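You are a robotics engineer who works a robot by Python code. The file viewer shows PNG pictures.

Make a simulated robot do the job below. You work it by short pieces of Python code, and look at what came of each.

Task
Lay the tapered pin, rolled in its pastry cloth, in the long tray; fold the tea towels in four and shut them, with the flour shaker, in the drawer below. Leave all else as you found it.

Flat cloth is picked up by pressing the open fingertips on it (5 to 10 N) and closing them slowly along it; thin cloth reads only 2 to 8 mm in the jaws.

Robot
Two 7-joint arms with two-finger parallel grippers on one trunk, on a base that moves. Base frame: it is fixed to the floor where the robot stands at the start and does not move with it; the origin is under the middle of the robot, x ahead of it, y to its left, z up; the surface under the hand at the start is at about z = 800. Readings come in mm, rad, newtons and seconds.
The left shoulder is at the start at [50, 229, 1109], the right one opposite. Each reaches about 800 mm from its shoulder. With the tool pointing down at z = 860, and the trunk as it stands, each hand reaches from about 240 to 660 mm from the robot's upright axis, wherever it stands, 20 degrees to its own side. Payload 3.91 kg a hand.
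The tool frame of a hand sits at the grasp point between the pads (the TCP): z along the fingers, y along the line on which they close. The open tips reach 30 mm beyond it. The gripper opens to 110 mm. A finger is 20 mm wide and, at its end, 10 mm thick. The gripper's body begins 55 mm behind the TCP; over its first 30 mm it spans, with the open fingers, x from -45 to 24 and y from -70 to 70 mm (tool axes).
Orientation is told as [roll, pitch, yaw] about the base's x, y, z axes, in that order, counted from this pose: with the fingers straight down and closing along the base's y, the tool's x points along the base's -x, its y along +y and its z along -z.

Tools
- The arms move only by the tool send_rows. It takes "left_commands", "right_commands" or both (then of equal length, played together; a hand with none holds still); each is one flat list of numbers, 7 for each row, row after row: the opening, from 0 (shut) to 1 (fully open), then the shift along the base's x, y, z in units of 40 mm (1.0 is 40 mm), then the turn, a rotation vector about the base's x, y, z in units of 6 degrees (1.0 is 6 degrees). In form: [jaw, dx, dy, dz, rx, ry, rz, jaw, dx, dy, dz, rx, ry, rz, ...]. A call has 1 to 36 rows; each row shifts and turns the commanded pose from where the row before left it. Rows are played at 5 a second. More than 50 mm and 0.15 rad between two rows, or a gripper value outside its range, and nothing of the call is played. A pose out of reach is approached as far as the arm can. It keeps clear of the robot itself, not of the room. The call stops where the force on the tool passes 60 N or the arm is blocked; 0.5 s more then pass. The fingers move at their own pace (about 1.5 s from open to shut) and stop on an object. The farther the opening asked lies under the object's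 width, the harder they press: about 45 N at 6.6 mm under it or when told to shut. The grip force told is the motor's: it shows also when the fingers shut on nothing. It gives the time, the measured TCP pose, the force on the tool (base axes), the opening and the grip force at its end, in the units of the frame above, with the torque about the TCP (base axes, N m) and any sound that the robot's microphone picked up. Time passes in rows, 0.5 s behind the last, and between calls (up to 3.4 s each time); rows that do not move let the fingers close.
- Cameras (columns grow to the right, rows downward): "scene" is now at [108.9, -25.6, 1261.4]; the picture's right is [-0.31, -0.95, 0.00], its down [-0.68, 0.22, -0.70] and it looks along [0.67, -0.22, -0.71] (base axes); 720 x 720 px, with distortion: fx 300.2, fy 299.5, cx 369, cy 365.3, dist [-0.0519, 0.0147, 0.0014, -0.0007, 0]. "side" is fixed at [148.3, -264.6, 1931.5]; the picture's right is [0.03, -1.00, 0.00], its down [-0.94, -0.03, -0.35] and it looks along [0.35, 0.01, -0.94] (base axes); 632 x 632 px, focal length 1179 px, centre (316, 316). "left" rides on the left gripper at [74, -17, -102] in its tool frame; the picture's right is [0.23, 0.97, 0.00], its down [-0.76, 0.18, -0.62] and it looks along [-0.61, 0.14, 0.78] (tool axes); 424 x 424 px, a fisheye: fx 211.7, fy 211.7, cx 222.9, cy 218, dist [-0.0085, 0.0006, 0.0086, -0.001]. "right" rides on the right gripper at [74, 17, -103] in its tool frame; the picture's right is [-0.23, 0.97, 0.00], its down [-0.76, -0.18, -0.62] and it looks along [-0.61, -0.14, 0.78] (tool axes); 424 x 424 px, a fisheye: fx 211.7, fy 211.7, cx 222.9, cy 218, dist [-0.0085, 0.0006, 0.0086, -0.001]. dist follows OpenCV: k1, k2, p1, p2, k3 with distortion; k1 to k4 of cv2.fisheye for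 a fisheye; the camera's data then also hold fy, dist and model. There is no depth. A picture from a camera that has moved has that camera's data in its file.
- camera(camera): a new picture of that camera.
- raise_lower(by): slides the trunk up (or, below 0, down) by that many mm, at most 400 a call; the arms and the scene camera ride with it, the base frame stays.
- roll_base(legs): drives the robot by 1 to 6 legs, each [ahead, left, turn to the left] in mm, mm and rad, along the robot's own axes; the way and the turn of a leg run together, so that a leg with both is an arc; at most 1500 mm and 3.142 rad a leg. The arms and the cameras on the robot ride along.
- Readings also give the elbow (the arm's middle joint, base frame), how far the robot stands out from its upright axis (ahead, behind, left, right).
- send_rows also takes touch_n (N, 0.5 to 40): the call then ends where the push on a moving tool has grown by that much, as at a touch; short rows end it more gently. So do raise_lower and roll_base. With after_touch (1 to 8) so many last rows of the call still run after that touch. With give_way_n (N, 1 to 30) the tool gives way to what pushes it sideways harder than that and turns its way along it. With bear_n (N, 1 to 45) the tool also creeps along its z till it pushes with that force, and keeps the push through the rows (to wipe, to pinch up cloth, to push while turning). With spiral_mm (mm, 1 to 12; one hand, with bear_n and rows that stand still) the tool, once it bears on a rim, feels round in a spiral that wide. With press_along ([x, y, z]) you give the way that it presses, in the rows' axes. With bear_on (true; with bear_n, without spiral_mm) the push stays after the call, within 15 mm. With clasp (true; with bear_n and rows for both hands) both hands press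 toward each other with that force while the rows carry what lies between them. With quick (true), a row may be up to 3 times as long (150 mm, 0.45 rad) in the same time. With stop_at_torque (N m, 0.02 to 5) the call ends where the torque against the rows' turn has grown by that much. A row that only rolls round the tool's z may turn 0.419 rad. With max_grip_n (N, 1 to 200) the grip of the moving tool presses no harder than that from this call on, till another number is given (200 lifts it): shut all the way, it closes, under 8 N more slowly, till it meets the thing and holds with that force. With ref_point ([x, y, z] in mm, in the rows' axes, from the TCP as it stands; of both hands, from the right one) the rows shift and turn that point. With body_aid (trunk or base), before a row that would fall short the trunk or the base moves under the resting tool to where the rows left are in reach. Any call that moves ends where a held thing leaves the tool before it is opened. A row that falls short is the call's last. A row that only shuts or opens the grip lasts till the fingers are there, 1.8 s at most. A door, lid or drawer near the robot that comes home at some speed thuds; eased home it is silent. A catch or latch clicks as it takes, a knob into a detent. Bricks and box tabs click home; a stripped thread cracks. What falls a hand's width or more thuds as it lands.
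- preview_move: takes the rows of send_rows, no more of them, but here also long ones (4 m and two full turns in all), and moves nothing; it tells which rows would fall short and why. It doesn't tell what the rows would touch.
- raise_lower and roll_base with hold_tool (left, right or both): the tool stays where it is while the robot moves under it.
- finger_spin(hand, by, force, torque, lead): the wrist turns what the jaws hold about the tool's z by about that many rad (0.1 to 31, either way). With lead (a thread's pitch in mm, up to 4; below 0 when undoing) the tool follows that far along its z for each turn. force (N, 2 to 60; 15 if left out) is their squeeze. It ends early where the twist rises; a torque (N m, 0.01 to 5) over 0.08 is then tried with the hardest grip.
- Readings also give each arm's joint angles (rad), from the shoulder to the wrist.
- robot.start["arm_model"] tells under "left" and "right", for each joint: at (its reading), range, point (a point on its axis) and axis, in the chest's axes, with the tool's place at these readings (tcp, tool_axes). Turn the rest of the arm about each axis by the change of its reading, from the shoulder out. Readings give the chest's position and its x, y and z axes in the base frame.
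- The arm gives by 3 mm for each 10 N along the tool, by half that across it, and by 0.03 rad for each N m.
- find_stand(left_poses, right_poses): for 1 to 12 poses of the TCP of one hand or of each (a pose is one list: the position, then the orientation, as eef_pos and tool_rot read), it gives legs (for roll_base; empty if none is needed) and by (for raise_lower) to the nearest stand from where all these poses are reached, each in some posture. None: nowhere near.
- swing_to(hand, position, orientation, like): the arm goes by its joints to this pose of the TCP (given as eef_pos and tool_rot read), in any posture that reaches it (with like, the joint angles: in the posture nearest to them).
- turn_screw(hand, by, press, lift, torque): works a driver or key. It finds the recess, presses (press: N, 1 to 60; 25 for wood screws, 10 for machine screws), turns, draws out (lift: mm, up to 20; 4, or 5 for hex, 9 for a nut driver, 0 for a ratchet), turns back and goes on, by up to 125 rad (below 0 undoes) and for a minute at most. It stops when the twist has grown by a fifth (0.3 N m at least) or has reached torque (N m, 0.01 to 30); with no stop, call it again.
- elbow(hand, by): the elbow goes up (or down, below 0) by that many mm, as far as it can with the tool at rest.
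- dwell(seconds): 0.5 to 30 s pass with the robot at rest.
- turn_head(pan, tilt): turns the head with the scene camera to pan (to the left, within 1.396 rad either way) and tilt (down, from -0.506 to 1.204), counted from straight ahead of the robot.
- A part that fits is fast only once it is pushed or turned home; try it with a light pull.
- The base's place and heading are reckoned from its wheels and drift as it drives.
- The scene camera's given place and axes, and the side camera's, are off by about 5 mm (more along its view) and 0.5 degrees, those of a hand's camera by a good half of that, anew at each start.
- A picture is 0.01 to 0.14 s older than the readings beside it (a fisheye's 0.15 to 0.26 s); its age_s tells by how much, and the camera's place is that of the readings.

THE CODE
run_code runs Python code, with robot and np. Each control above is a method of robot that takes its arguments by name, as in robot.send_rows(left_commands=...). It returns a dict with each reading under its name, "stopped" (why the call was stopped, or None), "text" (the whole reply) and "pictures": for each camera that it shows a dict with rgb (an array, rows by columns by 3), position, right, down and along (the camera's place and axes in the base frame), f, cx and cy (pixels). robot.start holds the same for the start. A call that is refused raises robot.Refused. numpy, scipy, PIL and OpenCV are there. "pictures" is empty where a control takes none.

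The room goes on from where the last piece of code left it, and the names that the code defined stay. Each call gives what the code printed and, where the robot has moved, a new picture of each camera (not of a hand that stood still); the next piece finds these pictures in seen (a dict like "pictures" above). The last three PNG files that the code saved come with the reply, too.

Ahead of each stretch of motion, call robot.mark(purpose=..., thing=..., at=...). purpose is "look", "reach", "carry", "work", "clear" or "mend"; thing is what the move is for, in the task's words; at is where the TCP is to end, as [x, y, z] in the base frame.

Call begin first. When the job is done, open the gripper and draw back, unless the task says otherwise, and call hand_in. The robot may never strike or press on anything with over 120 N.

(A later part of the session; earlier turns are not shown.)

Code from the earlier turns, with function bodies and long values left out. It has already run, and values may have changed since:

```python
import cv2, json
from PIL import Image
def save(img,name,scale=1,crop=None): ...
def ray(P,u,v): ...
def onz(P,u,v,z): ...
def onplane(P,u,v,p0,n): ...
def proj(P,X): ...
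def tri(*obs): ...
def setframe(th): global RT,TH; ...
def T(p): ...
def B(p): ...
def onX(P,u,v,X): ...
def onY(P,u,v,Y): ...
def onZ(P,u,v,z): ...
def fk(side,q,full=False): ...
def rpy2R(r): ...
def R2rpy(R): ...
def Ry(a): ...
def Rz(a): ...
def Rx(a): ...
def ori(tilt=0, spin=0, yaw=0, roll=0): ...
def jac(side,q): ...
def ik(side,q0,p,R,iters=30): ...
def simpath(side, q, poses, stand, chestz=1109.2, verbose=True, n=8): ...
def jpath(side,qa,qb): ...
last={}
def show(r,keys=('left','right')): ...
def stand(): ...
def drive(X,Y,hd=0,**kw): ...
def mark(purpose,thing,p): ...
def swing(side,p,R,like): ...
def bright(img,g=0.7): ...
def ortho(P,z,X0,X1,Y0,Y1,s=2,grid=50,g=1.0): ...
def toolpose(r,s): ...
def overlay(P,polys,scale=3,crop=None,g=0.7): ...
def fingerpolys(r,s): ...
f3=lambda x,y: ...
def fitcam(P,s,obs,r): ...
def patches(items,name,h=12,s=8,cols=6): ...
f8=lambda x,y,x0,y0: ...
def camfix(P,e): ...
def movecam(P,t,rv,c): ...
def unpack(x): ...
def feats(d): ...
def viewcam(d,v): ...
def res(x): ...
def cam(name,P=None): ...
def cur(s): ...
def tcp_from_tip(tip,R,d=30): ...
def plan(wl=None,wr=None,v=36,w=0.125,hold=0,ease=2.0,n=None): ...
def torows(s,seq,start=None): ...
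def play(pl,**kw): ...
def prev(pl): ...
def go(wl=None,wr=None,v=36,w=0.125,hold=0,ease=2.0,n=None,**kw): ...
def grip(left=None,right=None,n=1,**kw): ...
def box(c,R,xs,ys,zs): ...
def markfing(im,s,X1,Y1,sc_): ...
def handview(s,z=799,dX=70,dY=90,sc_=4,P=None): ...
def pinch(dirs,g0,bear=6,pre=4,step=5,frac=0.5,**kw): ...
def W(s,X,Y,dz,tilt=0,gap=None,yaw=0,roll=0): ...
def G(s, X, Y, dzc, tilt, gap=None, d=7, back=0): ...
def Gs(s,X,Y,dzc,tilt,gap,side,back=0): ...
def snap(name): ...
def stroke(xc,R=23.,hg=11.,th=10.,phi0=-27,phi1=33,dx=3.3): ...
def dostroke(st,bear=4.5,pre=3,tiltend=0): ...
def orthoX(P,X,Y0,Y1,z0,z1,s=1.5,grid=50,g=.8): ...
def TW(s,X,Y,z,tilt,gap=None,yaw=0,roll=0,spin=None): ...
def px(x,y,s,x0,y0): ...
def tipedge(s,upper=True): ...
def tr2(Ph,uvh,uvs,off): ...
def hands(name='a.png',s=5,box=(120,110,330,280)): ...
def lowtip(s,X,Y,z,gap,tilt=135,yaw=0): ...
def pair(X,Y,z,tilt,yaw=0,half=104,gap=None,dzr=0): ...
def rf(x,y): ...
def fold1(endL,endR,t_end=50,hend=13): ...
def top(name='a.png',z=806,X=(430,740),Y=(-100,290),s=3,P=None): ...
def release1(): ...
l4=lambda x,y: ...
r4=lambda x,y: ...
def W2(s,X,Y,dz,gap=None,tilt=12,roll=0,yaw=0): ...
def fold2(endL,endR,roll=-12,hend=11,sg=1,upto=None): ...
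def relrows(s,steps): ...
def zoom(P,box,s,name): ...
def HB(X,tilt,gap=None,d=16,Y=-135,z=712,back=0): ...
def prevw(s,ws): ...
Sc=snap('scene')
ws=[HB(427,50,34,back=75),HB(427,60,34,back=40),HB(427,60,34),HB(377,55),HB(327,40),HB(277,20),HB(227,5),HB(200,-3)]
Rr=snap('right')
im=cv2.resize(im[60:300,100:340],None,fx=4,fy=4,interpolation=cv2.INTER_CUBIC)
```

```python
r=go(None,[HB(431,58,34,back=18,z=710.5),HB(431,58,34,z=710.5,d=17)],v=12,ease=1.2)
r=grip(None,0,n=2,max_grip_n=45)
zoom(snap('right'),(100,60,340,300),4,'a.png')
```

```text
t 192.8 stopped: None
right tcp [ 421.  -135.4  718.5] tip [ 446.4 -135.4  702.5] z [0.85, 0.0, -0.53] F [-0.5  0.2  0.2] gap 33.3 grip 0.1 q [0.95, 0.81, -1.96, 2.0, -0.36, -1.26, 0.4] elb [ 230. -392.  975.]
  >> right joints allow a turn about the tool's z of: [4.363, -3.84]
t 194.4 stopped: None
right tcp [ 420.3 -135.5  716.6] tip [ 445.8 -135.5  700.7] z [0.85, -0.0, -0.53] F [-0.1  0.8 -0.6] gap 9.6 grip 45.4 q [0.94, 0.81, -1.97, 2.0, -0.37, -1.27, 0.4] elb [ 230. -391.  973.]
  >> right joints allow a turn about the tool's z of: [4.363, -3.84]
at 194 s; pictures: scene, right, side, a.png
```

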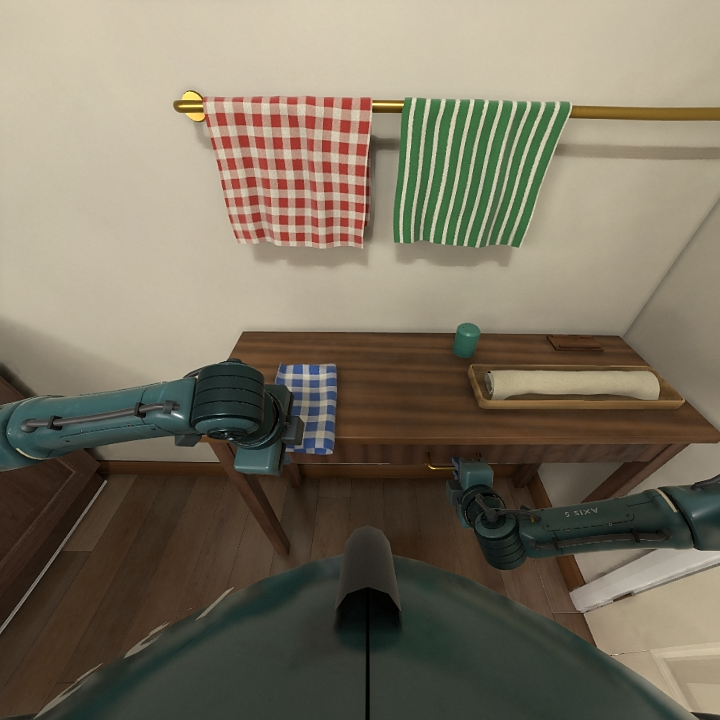

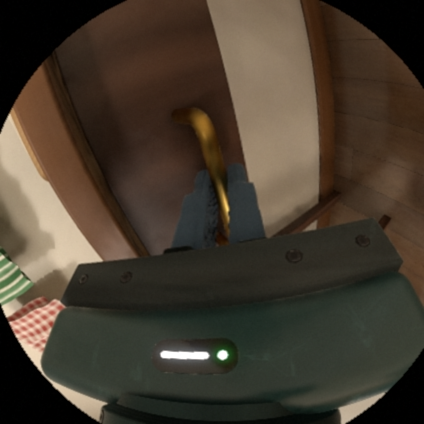

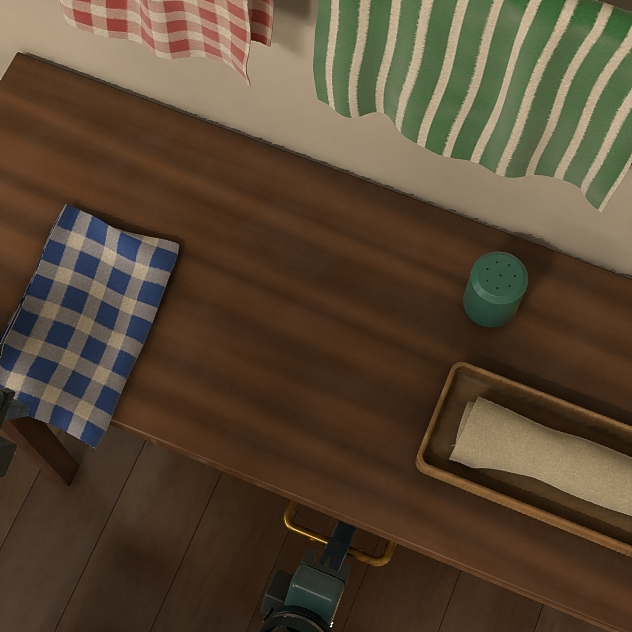

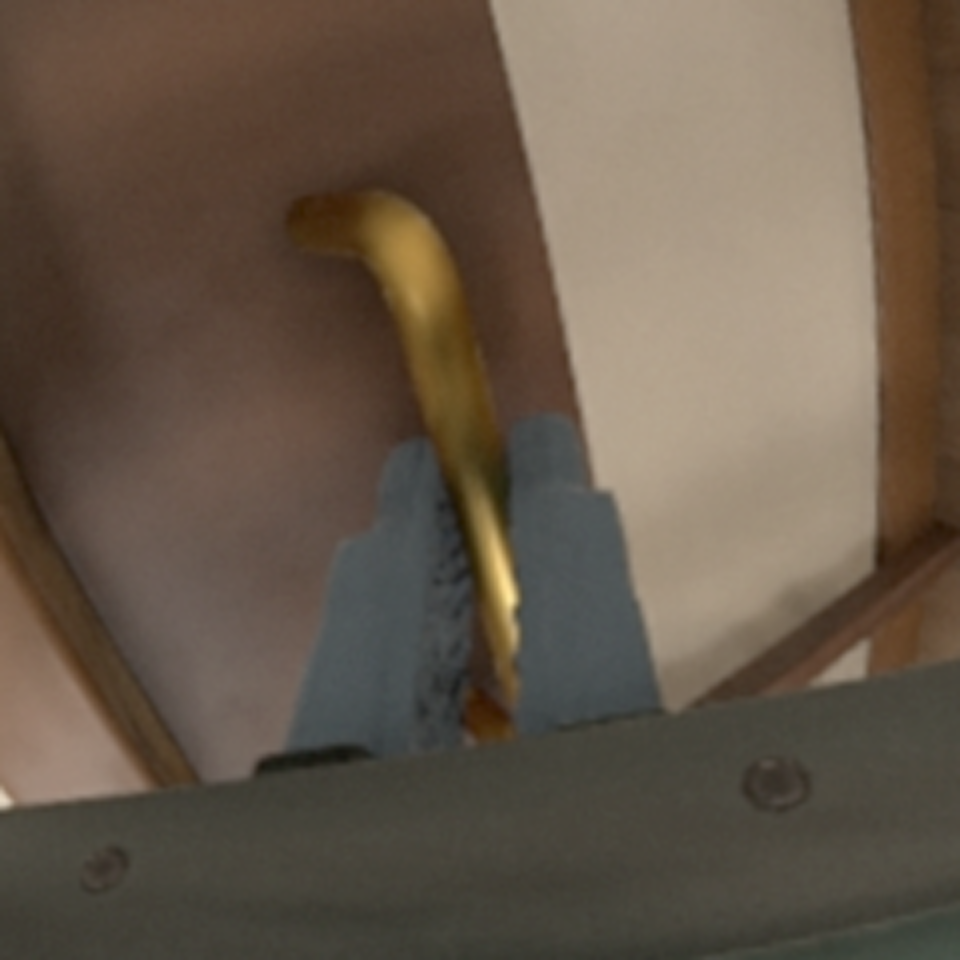

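```python
p,R=cur('right'); bar=p+15*R[:,2]; print(bar)
mark('work','pull the drawer open',[225,-135,724])
def HP(dx,tilt,dz=0,dy=0): return HB(bar[0]+dx,tilt,None,d=15,Y=bar[1]+dy,z=bar[2]+dz)
r=go(None,[HP(-50,58),HP(-120,45)],v=14,ease=2.5)
print(last['right_ft_torque'])
```

```text
[ 433.  -135.5  708.7]
t 197.0 stopped: None
right tcp [ 313.  -136.2  719.8] tip [ 334.7 -136.2  699.1] z [0.72, -0.0, -0.69] F [17.2  0.8 -8.5] gap 9.6 grip 45.1 q [0.87, 0.89, -2.04, 2.27, -0.31, -1.43, 0.35] elb [ 204. -410.  972.]
  >> right joints allow a turn about the tool's z of: [4.189, -3.665]
[-0.26, -0.16, 0.17]
at 197 s; pictures: scene, right, side
```

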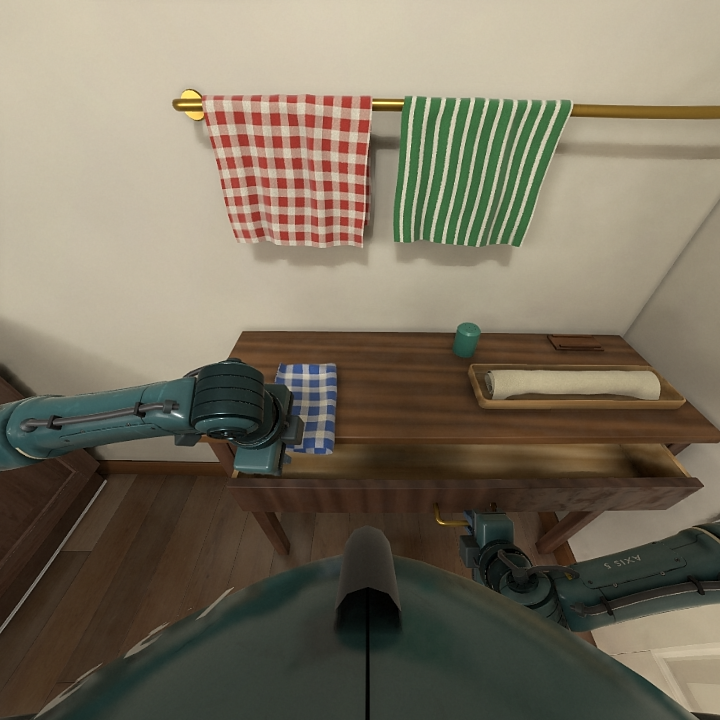

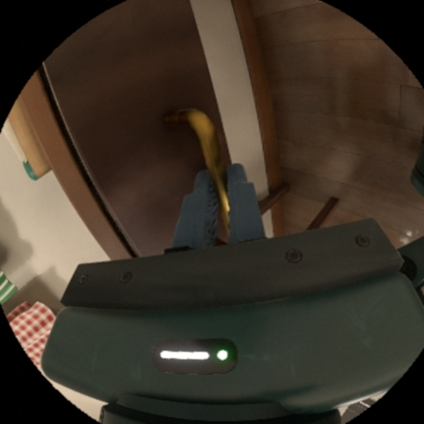

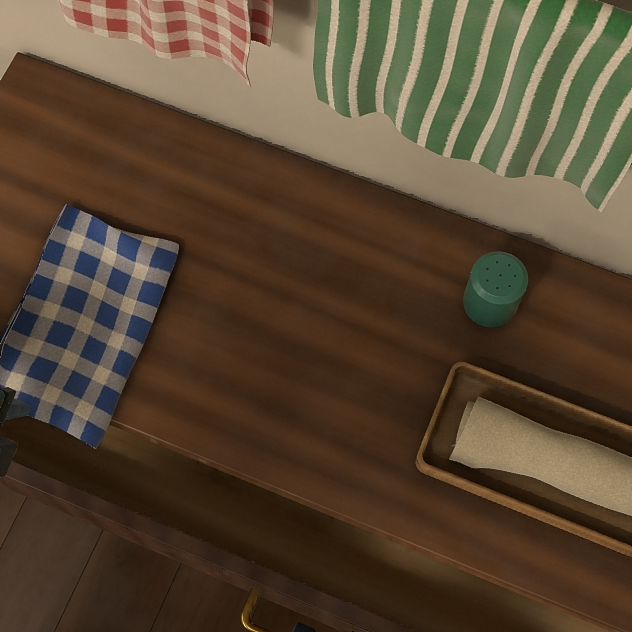

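```python
p,R=cur('right'); bar=p+15*R[:,2]; print(bar)
r=go(None,[HP(-55,30,-1),HP(-108,14,-1.5)],v=14,ease=1.5,touch_n=16)
Sc=snap('scene'); zoom(Sc,(150,380,720,640),2.5,'a.png')
```

```text
[ 323.8 -136.2  709.4]
t 201.4 stopped: None
right tcp [ 213.6 -136.7  725. ] tip [ 221.3 -136.8  696. ] z [0.26, -0.01, -0.97] F [17.1 -3.4  0.9] gap 9.6 grip 45.3 q [0.94, 0.95, -2.03, 2.48, 0.29, -1.41, 0.21] elb [ 202. -422.  992.]
  >> right joints allow a turn about the tool's z of: [1.396, -3.665]
at 201 s; pictures: scene, right, side, a.png
```

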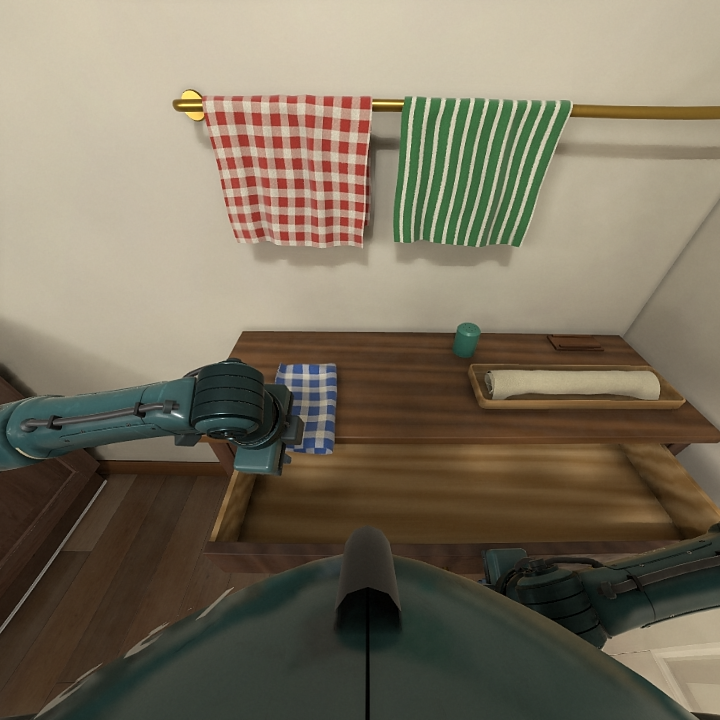

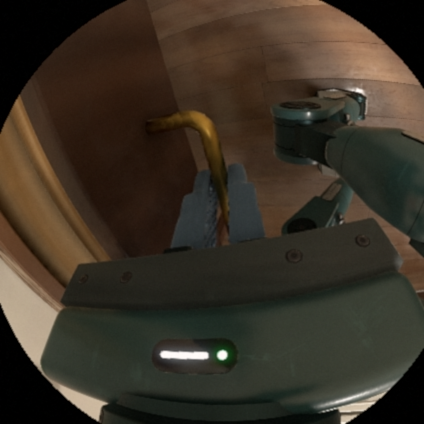

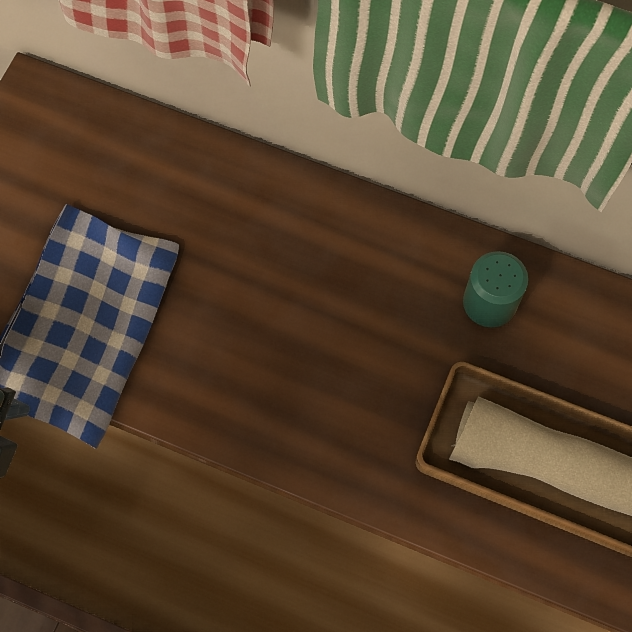

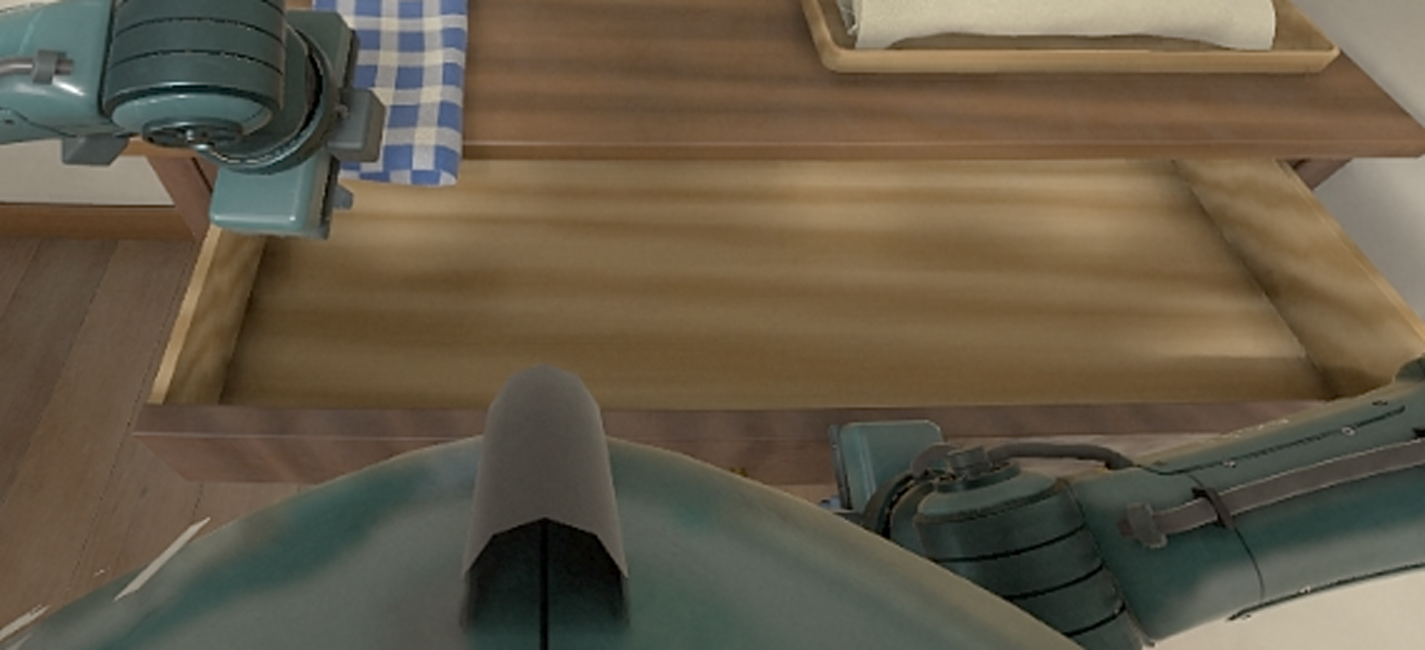

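```python
f=lambda x,y:px(x,y,2.5,150,380)
Sd=snap('side'); Lh=snap('left')
for X in(246,250,254): print('front outer top',X,onX(Sc,*f(300,436),X).round(1),onX(Sc,*f(135,433),X).round(1),'bottom',onX(Sc,*f(300,483),X).round(1))
for z in(760,765,770,775):
    print(z,'front inner',onZ(Sc,*f(300,405),z).round(),onZ(Sc,*f(1200,402),z).round(),'L wall inner',onZ(Sc,*f(163,400),z).round(),onZ(Sc,*f(221,232),z).round(),'R wall inner',onZ(Sc,*f(1278,165),z).round(),onZ(Sc,*f(1420,330),z).round())
for z in(660,670,680,690):
    print(z,'L floor',onZ(Sc,*f(221,402),z).round(),onZ(Sc,*f(266,240),z).round(),'R floor',onZ(Sc,*f(1173,165),z).round(),onZ(Sc,*f(1330,390),z).round())
zoom(Lh,(60,0,400,300),3.5,'a.png'); zoom(Sd,(0,420,240,632),4,'b.png')
```

```text
front outer top 246 [246.  184.3 796.2] [246.  280.  795.4] bottom [246.  206.7 696.3]
front outer top 250 [250.  188.4 781.9] [250.  287.1 781.1] bottom [250.  211.5 679.1]
front outer top 254 [254.  192.6 767.7] [254.  294.1 766.8] bottom [254.  216.3 661.8]
760 front inner [274. 199. 760.] [ 272. -377.  760.] L wall inner [275. 287. 760.] [391. 287. 760.] R wall inner [ 448. -560.  760.] [ 316. -562.  760.]
765 front inner [272. 197. 765.] [ 270. -372.  765.] L wall inner [273. 285. 765.] [388. 284. 765.] R wall inner [ 445. -554.  765.] [ 314. -556.  765.]
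770 front inner [271. 196. 770.] [ 269. -368.  770.] L wall inner [272. 282. 770.] [386. 282. 770.] R wall inner [ 441. -548.  770.] [ 312. -550.  770.]
775 front inner [269. 194. 775.] [ 267. -364.  775.] L wall inner [270. 280. 775.] [383. 280. 775.] R wall inner [ 438. -542.  775.] [ 310. -544.  775.]
660 L floor [306. 289. 660.] [438. 291. 660.] R floor [ 514. -569.  660.] [ 311. -567.  660.]
670 L floor [303. 285. 670.] [433. 287. 670.] R floor [ 507. -559.  670.] [ 307. -557.  670.]
680 L floor [300. 281. 680.] [428. 283. 680.] R floor [ 501. -549.  680.] [ 304. -547.  680.]
690 L floor [297. 277. 690.] [422. 279. 690.] R floor [ 494. -540.  690.] [ 301. -537.  690.]
at 201 s; pictures: a.png, b.png
```

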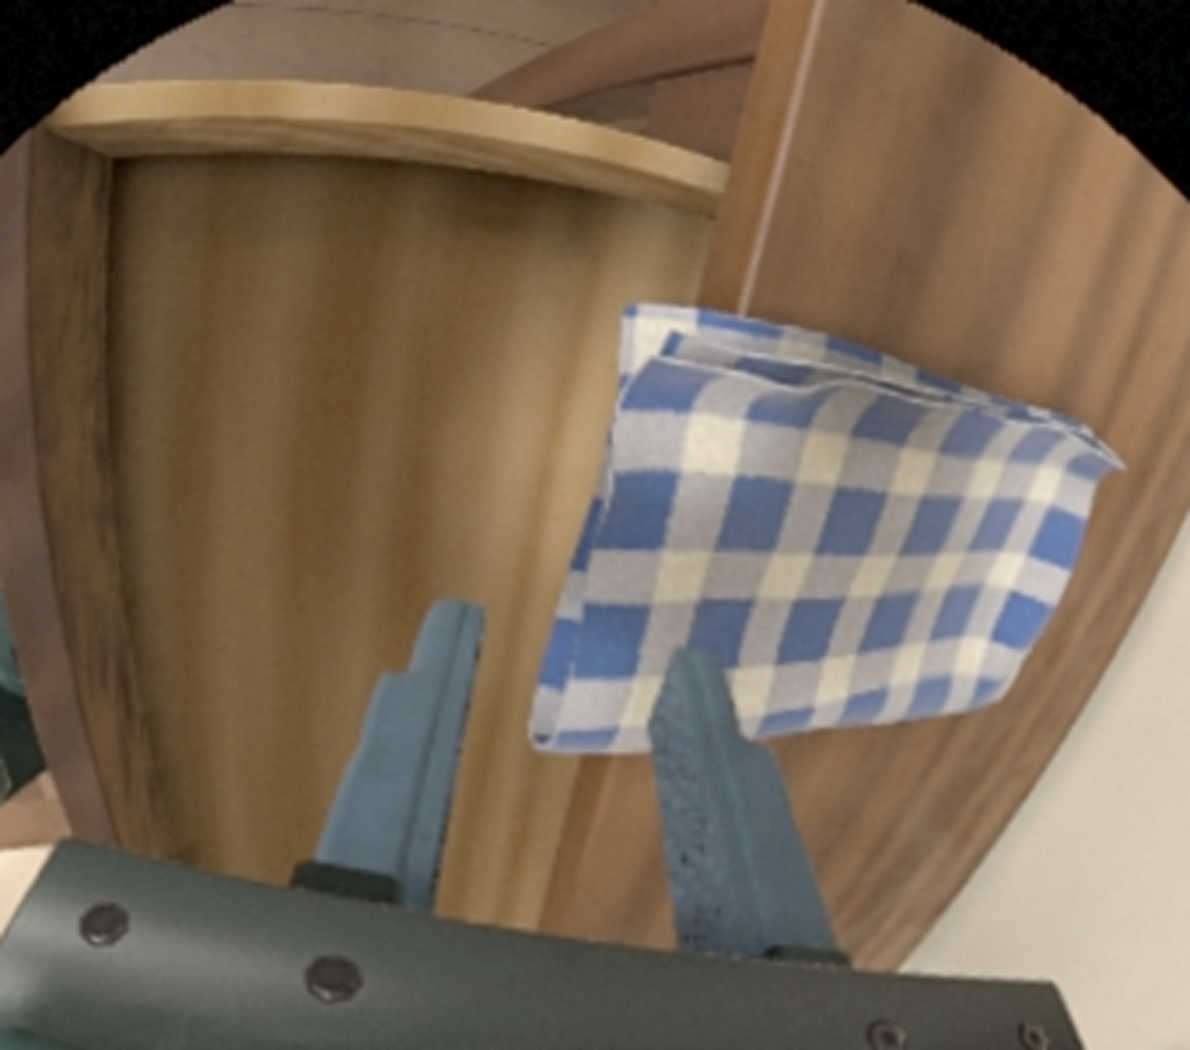

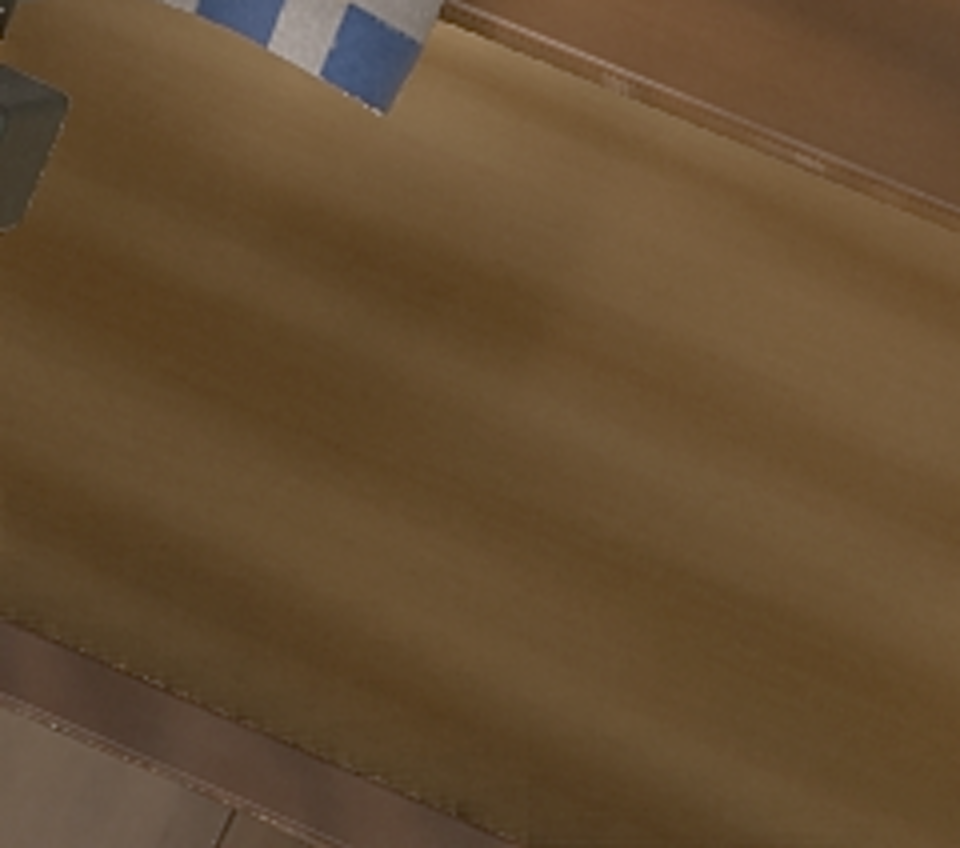

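```python
g=lambda x,y:px(x,y,3.5,60,0)
for z in(790,797,804): print(z,'hem bottom',[onZ(Lh,*g(x,y),z).round().tolist() for x,y in((624,308),(600,480),(562,600),(533,745))],'top hem',onZ(Lh,*g(583,600),z).round())
print('table edge',onZ(Lh,*g(748,300),802.5).round(1),onZ(Lh,*g(590,800),802.5).round(1))
for z in(670,675,680): print('floor',z,onZ(Lh,*g(112,160),z).round(),onZ(Lh,*g(500,180),z).round(),onZ(Lh,*g(122,600),z).round())
for z in(765,770,775): print('rim',z,onZ(Lh,*g(50,128),z).round(),onZ(Lh,*g(500,140),z).round(),onZ(Lh,*g(50,560),z).round())
for z in(790,797,804): print('side hem',z,[onZ(Sd,*px(x,y,4,0,420),z).round().tolist() for x,y in((385,115),(270,50),(160,2))])
wr=[TW('right',219,-137,712,8,24),TW('right',212,-138,742,-3,24),TW('right',215,-142,782,-14,30),TW('right',330,-160,850,-5,60,spin=65),TW('right',540,-190,905,18,84,spin=15),TW('right',680,-197,888,28,84,spin=0)]
prevw('right',wr); q=simpath('right',np.array(last['right_joint angles']),[(p,R) for p,R,g_ in wr],stand(),1113)
wl=[TW('left',400,176,812,60,40),TW('left',440,176,804,68,40),TW('left',440,176,930,40),TW('left',375,200,930,10,yaw=70),TW('left',357,262,900,5,yaw=90),TW('left',357,160,780,20,yaw=90),TW('left',357,55,690,35,yaw=90),TW('left',357,15,720,35,yaw=90)]
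prevw('left',wl); q=simpath('left',np.array(last['left_joint angles']),[(p,R) for p,R,g_ in wl],stand(),1113)
```

```text
790 hem bottom [[418.0, 243.0, 790.0], [422.0, 193.0, 790.0], [418.0, 154.0, 790.0], [418.0, 97.0, 790.0]] top hem [425. 154. 790.]
797 hem bottom [[414.0, 243.0, 797.0], [418.0, 196.0, 797.0], [414.0, 158.0, 797.0], [414.0, 103.0, 797.0]] top hem [421. 158. 797.]
804 hem bottom [[411.0, 244.0, 804.0], [414.0, 198.0, 804.0], [411.0, 162.0, 804.0], [411.0, 109.0, 804.0]] top hem [417. 162. 804.]
table edge [445.4 252.8 802.5] [438.3  79.  802.5]
floor 670 [269. 283. 670.] [414. 280. 670.] [266. 101. 670.]
floor 675 [270. 282. 675.] [412. 279. 675.] [268. 103. 675.]
floor 680 [271. 282. 680.] [411. 279. 680.] [269. 106. 680.]
rim 765 [272. 284. 765.] [385. 284. 765.] [266. 166. 765.]
rim 770 [273. 284. 770.] [383. 283. 770.] [267. 168. 770.]
rim 775 [274. 283. 775.] [382. 282. 775.] [269. 170. 775.]
side hem 790 [[415.0, 112.0, 790.0], [419.0, 145.0, 790.0], [420.0, 176.0, 790.0]]
side hem 797 [[414.0, 110.0, 797.0], [418.0, 143.0, 797.0], [418.0, 174.0, 797.0]]
side hem 804 [[412.0, 108.0, 804.0], [417.0, 141.0, 804.0], [417.0, 172.0, 804.0]]
every row is in reach
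[ 215. -137.  742.] q [0.99, 0.99, -1.92, 2.48, 0.55, -1.38, 0.1] err 0.0 jump 0.03 elbow [ 198. -428. 1005.] wrist [ 188. -137.  930.]
[ 214. -138.  772.] q [1.08, 1.01, -1.81, 2.48, 0.95, -1.4, -0.02] err 0.0 jump 0.05 elbow [ 204. -431. 1024.] wrist [ 224. -138.  962.]
[ 222. -142.  811.] q [1.2, 1.02, -1.7, 2.42, 1.35, -1.47, -0.16] err 0.0 jump 0.05 elbow [ 212. -433. 1046.] wrist [ 268. -142.  995.]
[ 333. -160.  880.] q [1.41, 1.02, -1.55, 2.22, 1.51, -1.56, 0.07] err 0.0 jump 0.03 elbow [ 223. -433. 1084.] wrist [ 349. -160. 1069.]
[ 531. -190.  934.] q [1.5, 0.87, -1.47, 1.73, 1.29, -1.42, 0.61] err 0.0 jump 0.08 elbow [ 261. -404. 1100.] wrist [ 472. -190. 1114.]
[ 666. -197.  914.] q [1.45, 0.6, -1.46, 1.17, 1.19, -1.16, 0.61] err 0.0 jump 0.09 elbow [ 312. -339. 1083.] wrist [ 577. -197. 1082.]
every row is in reach
[374. 176. 827.] q [0.89, 0.74, -1.76, 2.36, -0.28, -1.65, 0.13] err 0.0 jump 0.16 elbow [235. 474. 958.] wrist [210. 176. 922.]
[412. 176. 815.] q [0.86, 0.73, -1.75, 2.2, -0.44, -1.54, 0.16] err 0.0 jump 0.02 elbow [231. 470. 950.] wrist [236. 176. 886.]
[421. 176. 953.] q [1.23, 0.72, -1.28, 2.35, 0.72, -1.74, -0.14] err 0.0 jump 0.15 elbow [ 281.  470. 1036.] wrist [ 299.  176. 1098.]
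[373. 195. 960.] q [1.41, 0.65, -1.28, 2.11, 1.47, -1.96, 1.07] err 0.0 jump 0.18 elbow [ 305.  451. 1077.] wrist [ 362.  164. 1147.]
[357. 259. 930.] q [1.44, 0.95, -1.4, 2.21, 1.52, -1.75, 1.24] err 0.0 jump 0.04 elbow [ 244.  520. 1090.] wrist [ 357.  243. 1119.]
[357. 150. 808.] q [1.35, 0.39, -1.75, 1.91, 1.28, -1.75, 1.56] err 0.0 jump 0.07 elbow [ 334.  379. 1044.] wrist [357.  85. 987.]
[357.  38. 715.] q [1.19, -0.19, -1.96, 1.2, 1.28, -1.77, 1.53] err 0.0 jump 0.12 elbow [324. 201. 994.] wrist [357. -71. 870.]
[357.  -2. 745.] q [1.23, -0.31, -1.93, 1.1, 1.34, -1.82, 1.51] err 0.0 jump 0.02 elbow [ 318.  167. 1009.] wrist [ 357. -111.  900.]
at 201 s; pictures: scene, side
```

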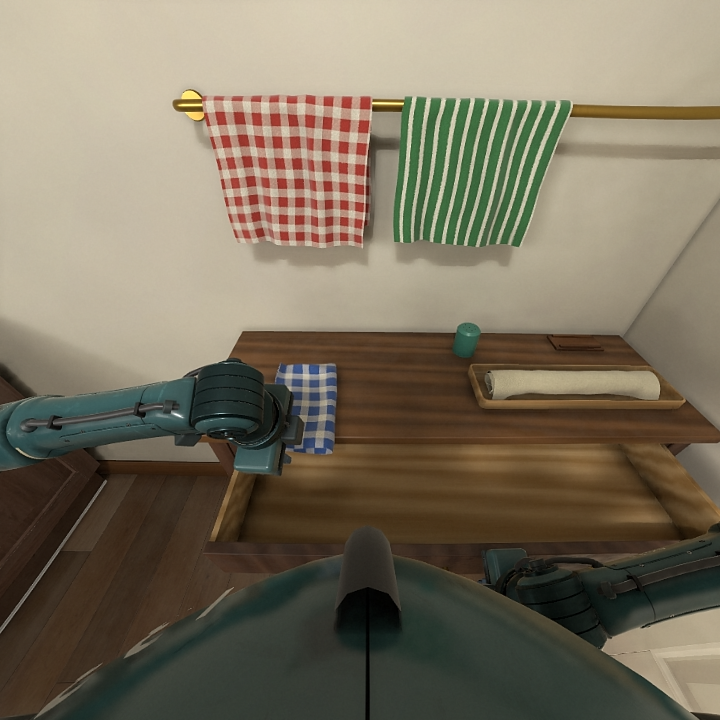

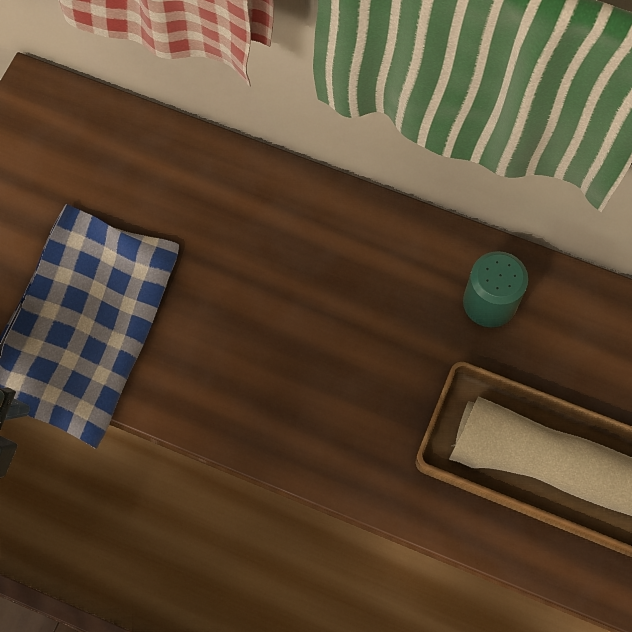

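```python
mark('reach','flour shaker and blue tea towel',[666,-197,914])
r=grip(None,24,n=1)
wr=[TW('right',219,-137,712,8,24),TW('right',212,-138,742,-3,24),TW('right',215,-142,782,-14,30),TW('right',330,-160,850,-5,60,spin=65),TW('right',540,-190,905,18,84,spin=15),TW('right',678,-197,890,28,84,spin=0)]
p,R=cur('left')
wl=[(p,R,36),(p,R,36),(p,R,36),TW('left',388,176,845,34,40),TW('left',388,176,818,54,44),TW('left',394,176,801,66,44)]
r=go(wl,wr,v=36,ease=2.5)
Lh=snap('left');Rr=snap('right')
zoom(Lh,(90,40,350,290),4,'a.png'); zoom(Rr,(90,60,350,310),4,'b.png')
```

```text
t 202.6 stopped: None
right tcp [ 213.1 -136.6  725. ] tip [ 220.9 -136.8  696. ] z [0.26, -0.01, -0.97] F [-0.2 -0.1  0. ] gap 23.7 grip 0.0 q [0.94, 0.95, -2.03, 2.47, 0.29, -1.4, 0.21] elb [ 202. -422.  992.]
  >> right joints allow a turn about the tool's z of: [1.396, -3.491]
t 208.0 stopped: None
left tcp [366.3 175.9 812.4] tip [393.7 175.9 800.1] z [0.91, -0.0, -0.41] F [0.7 0.2 0.7] gap 44.0 grip 0.1 q [0.86, 0.72, -1.87, 2.31, -0.48, -1.67, 0.2] elb [232. 469. 949.]
right tcp [ 653.  -195.1  915. ] tip [ 667.3 -193.8  888.6] z [0.48, 0.04, -0.88] F [-0.3  0.1  0.4] gap 84.4 grip 0.1 q [1.47, 0.67, -1.5, 1.28, 1.22, -1.13, 0.67] elb [ 305. -356. 1088.]
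  >> left joints allow a turn about the tool's z of: [3.84, -3.665]
  >> right joints allow a turn about the tool's z of: [2.443, -3.665]
at 208 s; pictures: scene, right, left, side, a.png, b.png
```

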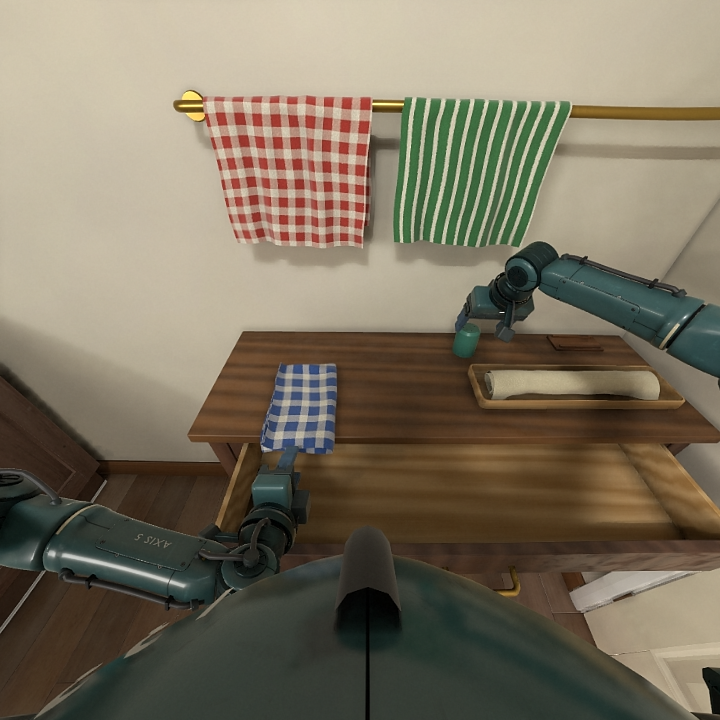

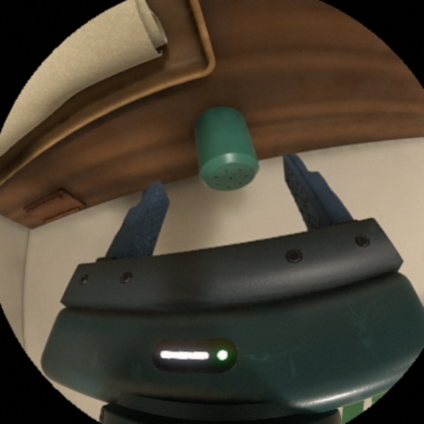

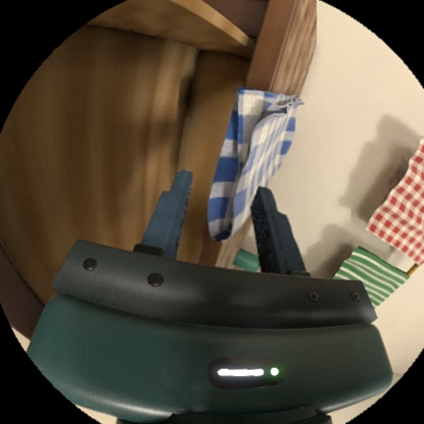

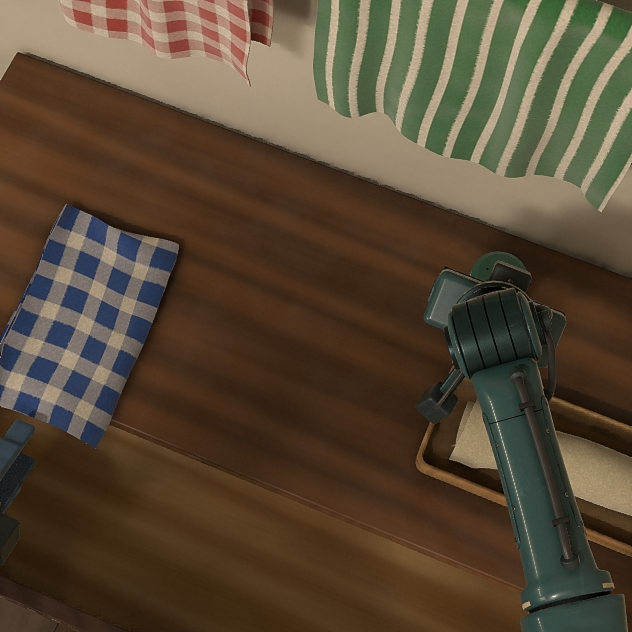

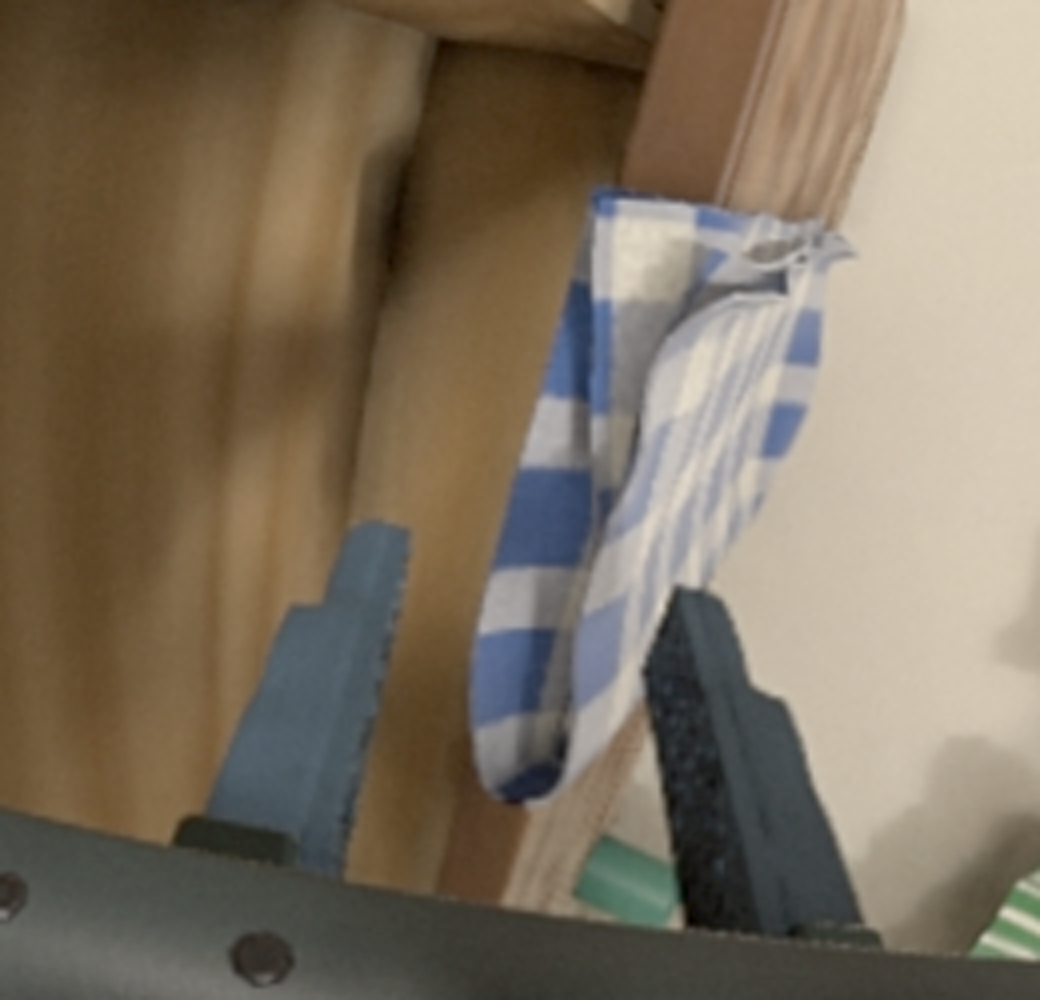

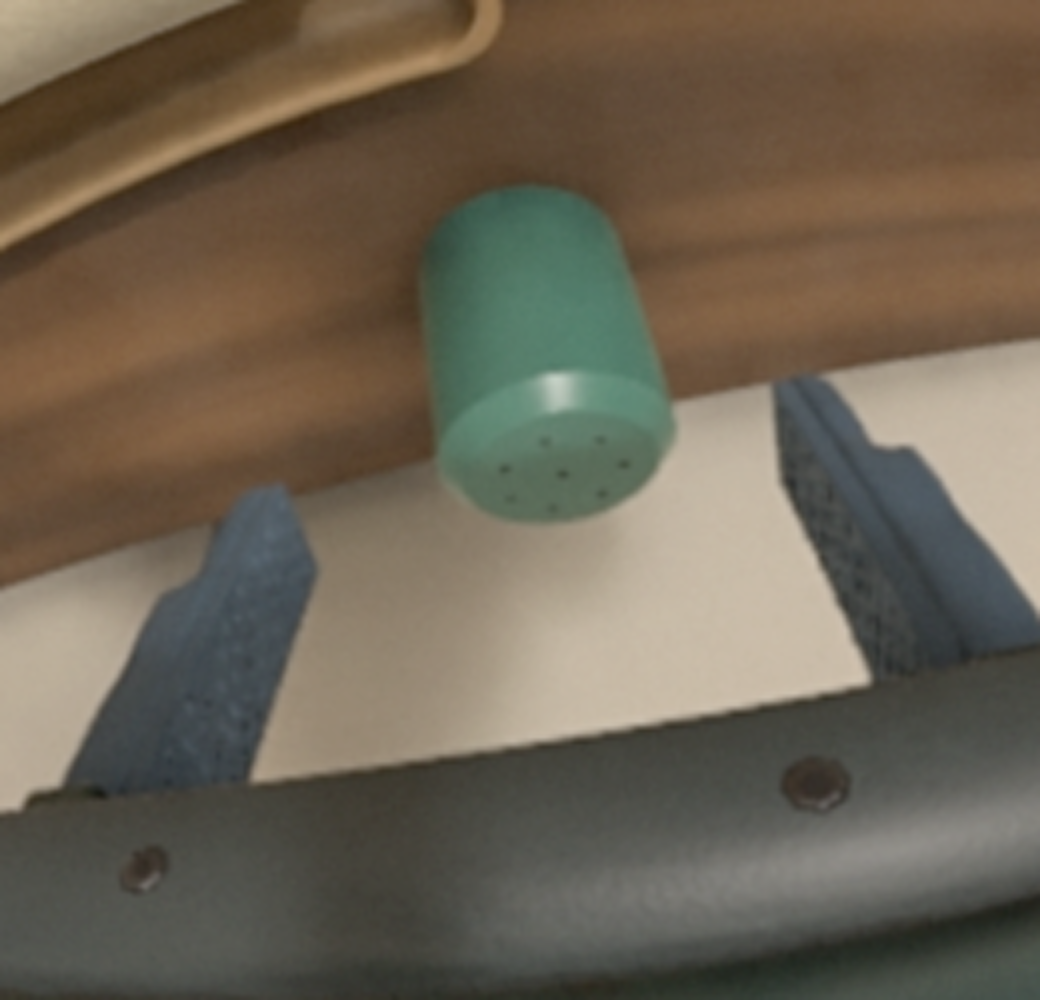

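```python
g=lambda x,y:px(x,y,4,90,40)
for X in(414,420,426): print(X,'bottom',onX(Lh,*g(487,580),X).round(1),'top',onX(Lh,*g(588,570),X).round(1),'2nd',onX(Lh,*g(570,620),X).round(1))
for X in(440,444,448): print('edge',X,onX(Lh,*g(722,185),X).round(1),onX(Lh,*g(624,180),X).round(1),onX(Lh,*g(515,870),X).round(1),onX(Lh,*g(445,870),X).round(1))
h=lambda x,y:px(x,y,4,90,60)
for z in(860,865,870,875,880): print(z,'top centre',onZ(Rr,*h(563,473),z).round(1),'side',onZ(Sd,499,272,z).round(1),'rim',onZ(Rr,*h(440,465),z-6).round(),onZ(Rr,*h(675,425),z-6).round())
for z in(795,798,801): print('base near',z,onZ(Rr,*h(527,185),z).round(1))
p,R=cur('right'); print(p,R)
```

```text
414 bottom [414.  164.8 784.4] top [414.  176.3 804.3] 2nd [414.  164.1 803.9]
420 bottom [420.  161.2 782.2] top [420.  173.1 803. ] 2nd [420.  160.4 802.5]
426 bottom [426.  157.6 780. ] top [426.  170.  801.6] 2nd [426.  156.8 801.1]
edge 440 [440.  253.9 801.1] [440.  249.1 781.8] [440.   60.2 804.8] [440.   44.8 783.2]
edge 444 [444.  254.  800.2] [444.  249.1 780.5] [444.   55.8 804. ] [444.   39.9 781.9]
edge 448 [448.  254.  799.4] [448.  249.  779.2] [448.   51.3 803.2] [448.   35.1 780.6]
860 top centre [ 711.2 -190.5  860. ] side [ 713.6 -197.6  860. ] rim [ 705. -218.  854.] [ 710. -162.  854.]
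865 top centre [ 703.8 -190.1  865. ] side [ 711.4 -197.6  865. ] rim [ 698. -217.  859.] [ 703. -163.  859.]
870 top centre [ 696.4 -189.7  870. ] side [ 709.1 -197.6  870. ] rim [ 691. -215.  864.] [ 696. -163.  864.]
875 top centre [ 689.  -189.3  875. ] side [ 706.9 -197.6  875. ] rim [ 685. -214.  869.] [ 689. -164.  869.]
880 top centre [ 681.6 -188.9  880. ] side [ 704.6 -197.6  880. ] rim [ 678. -212.  874.] [ 682. -165.  874.]
base near 795 [ 675.3 -182.7  795. ]
base near 798 [ 673.1 -182.7  798. ]
base near 801 [ 670.9 -182.7  801. ]
[ 653.  -195.1  915. ] [[-0.9 -0.   0.5]
 [ 0.   1.   0. ]
 [-0.5  0.  -0.9]]
at 208 s; pictures: none, as the robot has not moved
```

```python
Rg=ori(28,0); cs=np.array([702.,-189,843])
wl=[TW('left',404,174,794,66,50),TW('left',424,174,793,66,50),TW('left',439,174,794,66,50)]
wr=[(cs-55*Rg[:,2],Rg,84),(cs-25*Rg[:,2],Rg,84),(cs,Rg,84)]
r=go(wl,wr,v=16,ease=1.5)
stl=[(42,(0,0,5)),(30,(0.5,0,4)),(18,(0,0,1)),(0,(0,0,0)),(0,(0,0,0)),(0,(0,0,0)),(0,(0,0,0))]
sr=[(76,(0,0,0)),(66,(0,0,0)),(58,(0,0,0)),(0,(0,0,0)),(0,(0,0,0)),(0,(0,0,0)),(0,(0,0,0))]
r=show(robot.send_rows(left_commands=relrows('left',stl),right_commands=relrows('right',sr),max_grip_n=22))
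Lh=snap('left');Rr=snap('right')
zoom(Lh,(90,40,350,290),4,'a.png'); zoom(Rr,(90,60,350,310),4,'b.png')
```

```text
t 210.1 stopped: None
left tcp [412.  174.  806.8] tip [439.4 174.  794.6] z [0.91, -0.0, -0.41] F [0.5 0.1 0.7] gap 50.0 grip 0.1 q [0.91, 0.71, -1.8, 2.19, -0.39, -1.54, 0.2] elb [241. 467. 957.]
right tcp [ 701.  -189.3  842.8] tip [ 715.1 -189.3  816.3] z [0.47, -0.0, -0.88] F [-0.3 -0.   0.5] gap 84.4 grip 0.0 q [1.36, 0.44, -1.5, 0.86, 1.2, -1.0, 0.51] elb [ 334. -293. 1054.]
  >> left joints allow a turn about the tool's z of: [3.84, -3.84]
  >> right joints allow a turn about the tool's z of: [2.618, -3.491]
t 213.0 stopped: None
left tcp [409.5 173.7 817.9] tip [436.9 173.8 805.8] z [0.92, 0.0, -0.4] F [-5.8  1.5  3.6] gap 5.2 grip 23.4 q [0.93, 0.71, -1.81, 2.22, -0.38, -1.57, 0.2] elb [244. 467. 961.]
right tcp [ 701.2 -189.1  842.4] tip [ 715.4 -189.1  816. ] z [0.48, -0.0, -0.88] F [-0.5 -0.1  0.3] gap 55.1 grip 22.3 q [1.36, 0.44, -1.49, 0.86, 1.2, -0.99, 0.51] elb [ 334. -293. 1053.]
  >> left joints allow a turn about the tool's z of: [3.84, -3.84]
  >> right joints allow a turn about the tool's z of: [2.618, -3.491]
at 213 s; pictures: scene, right, left, side, a.png, b.png
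```

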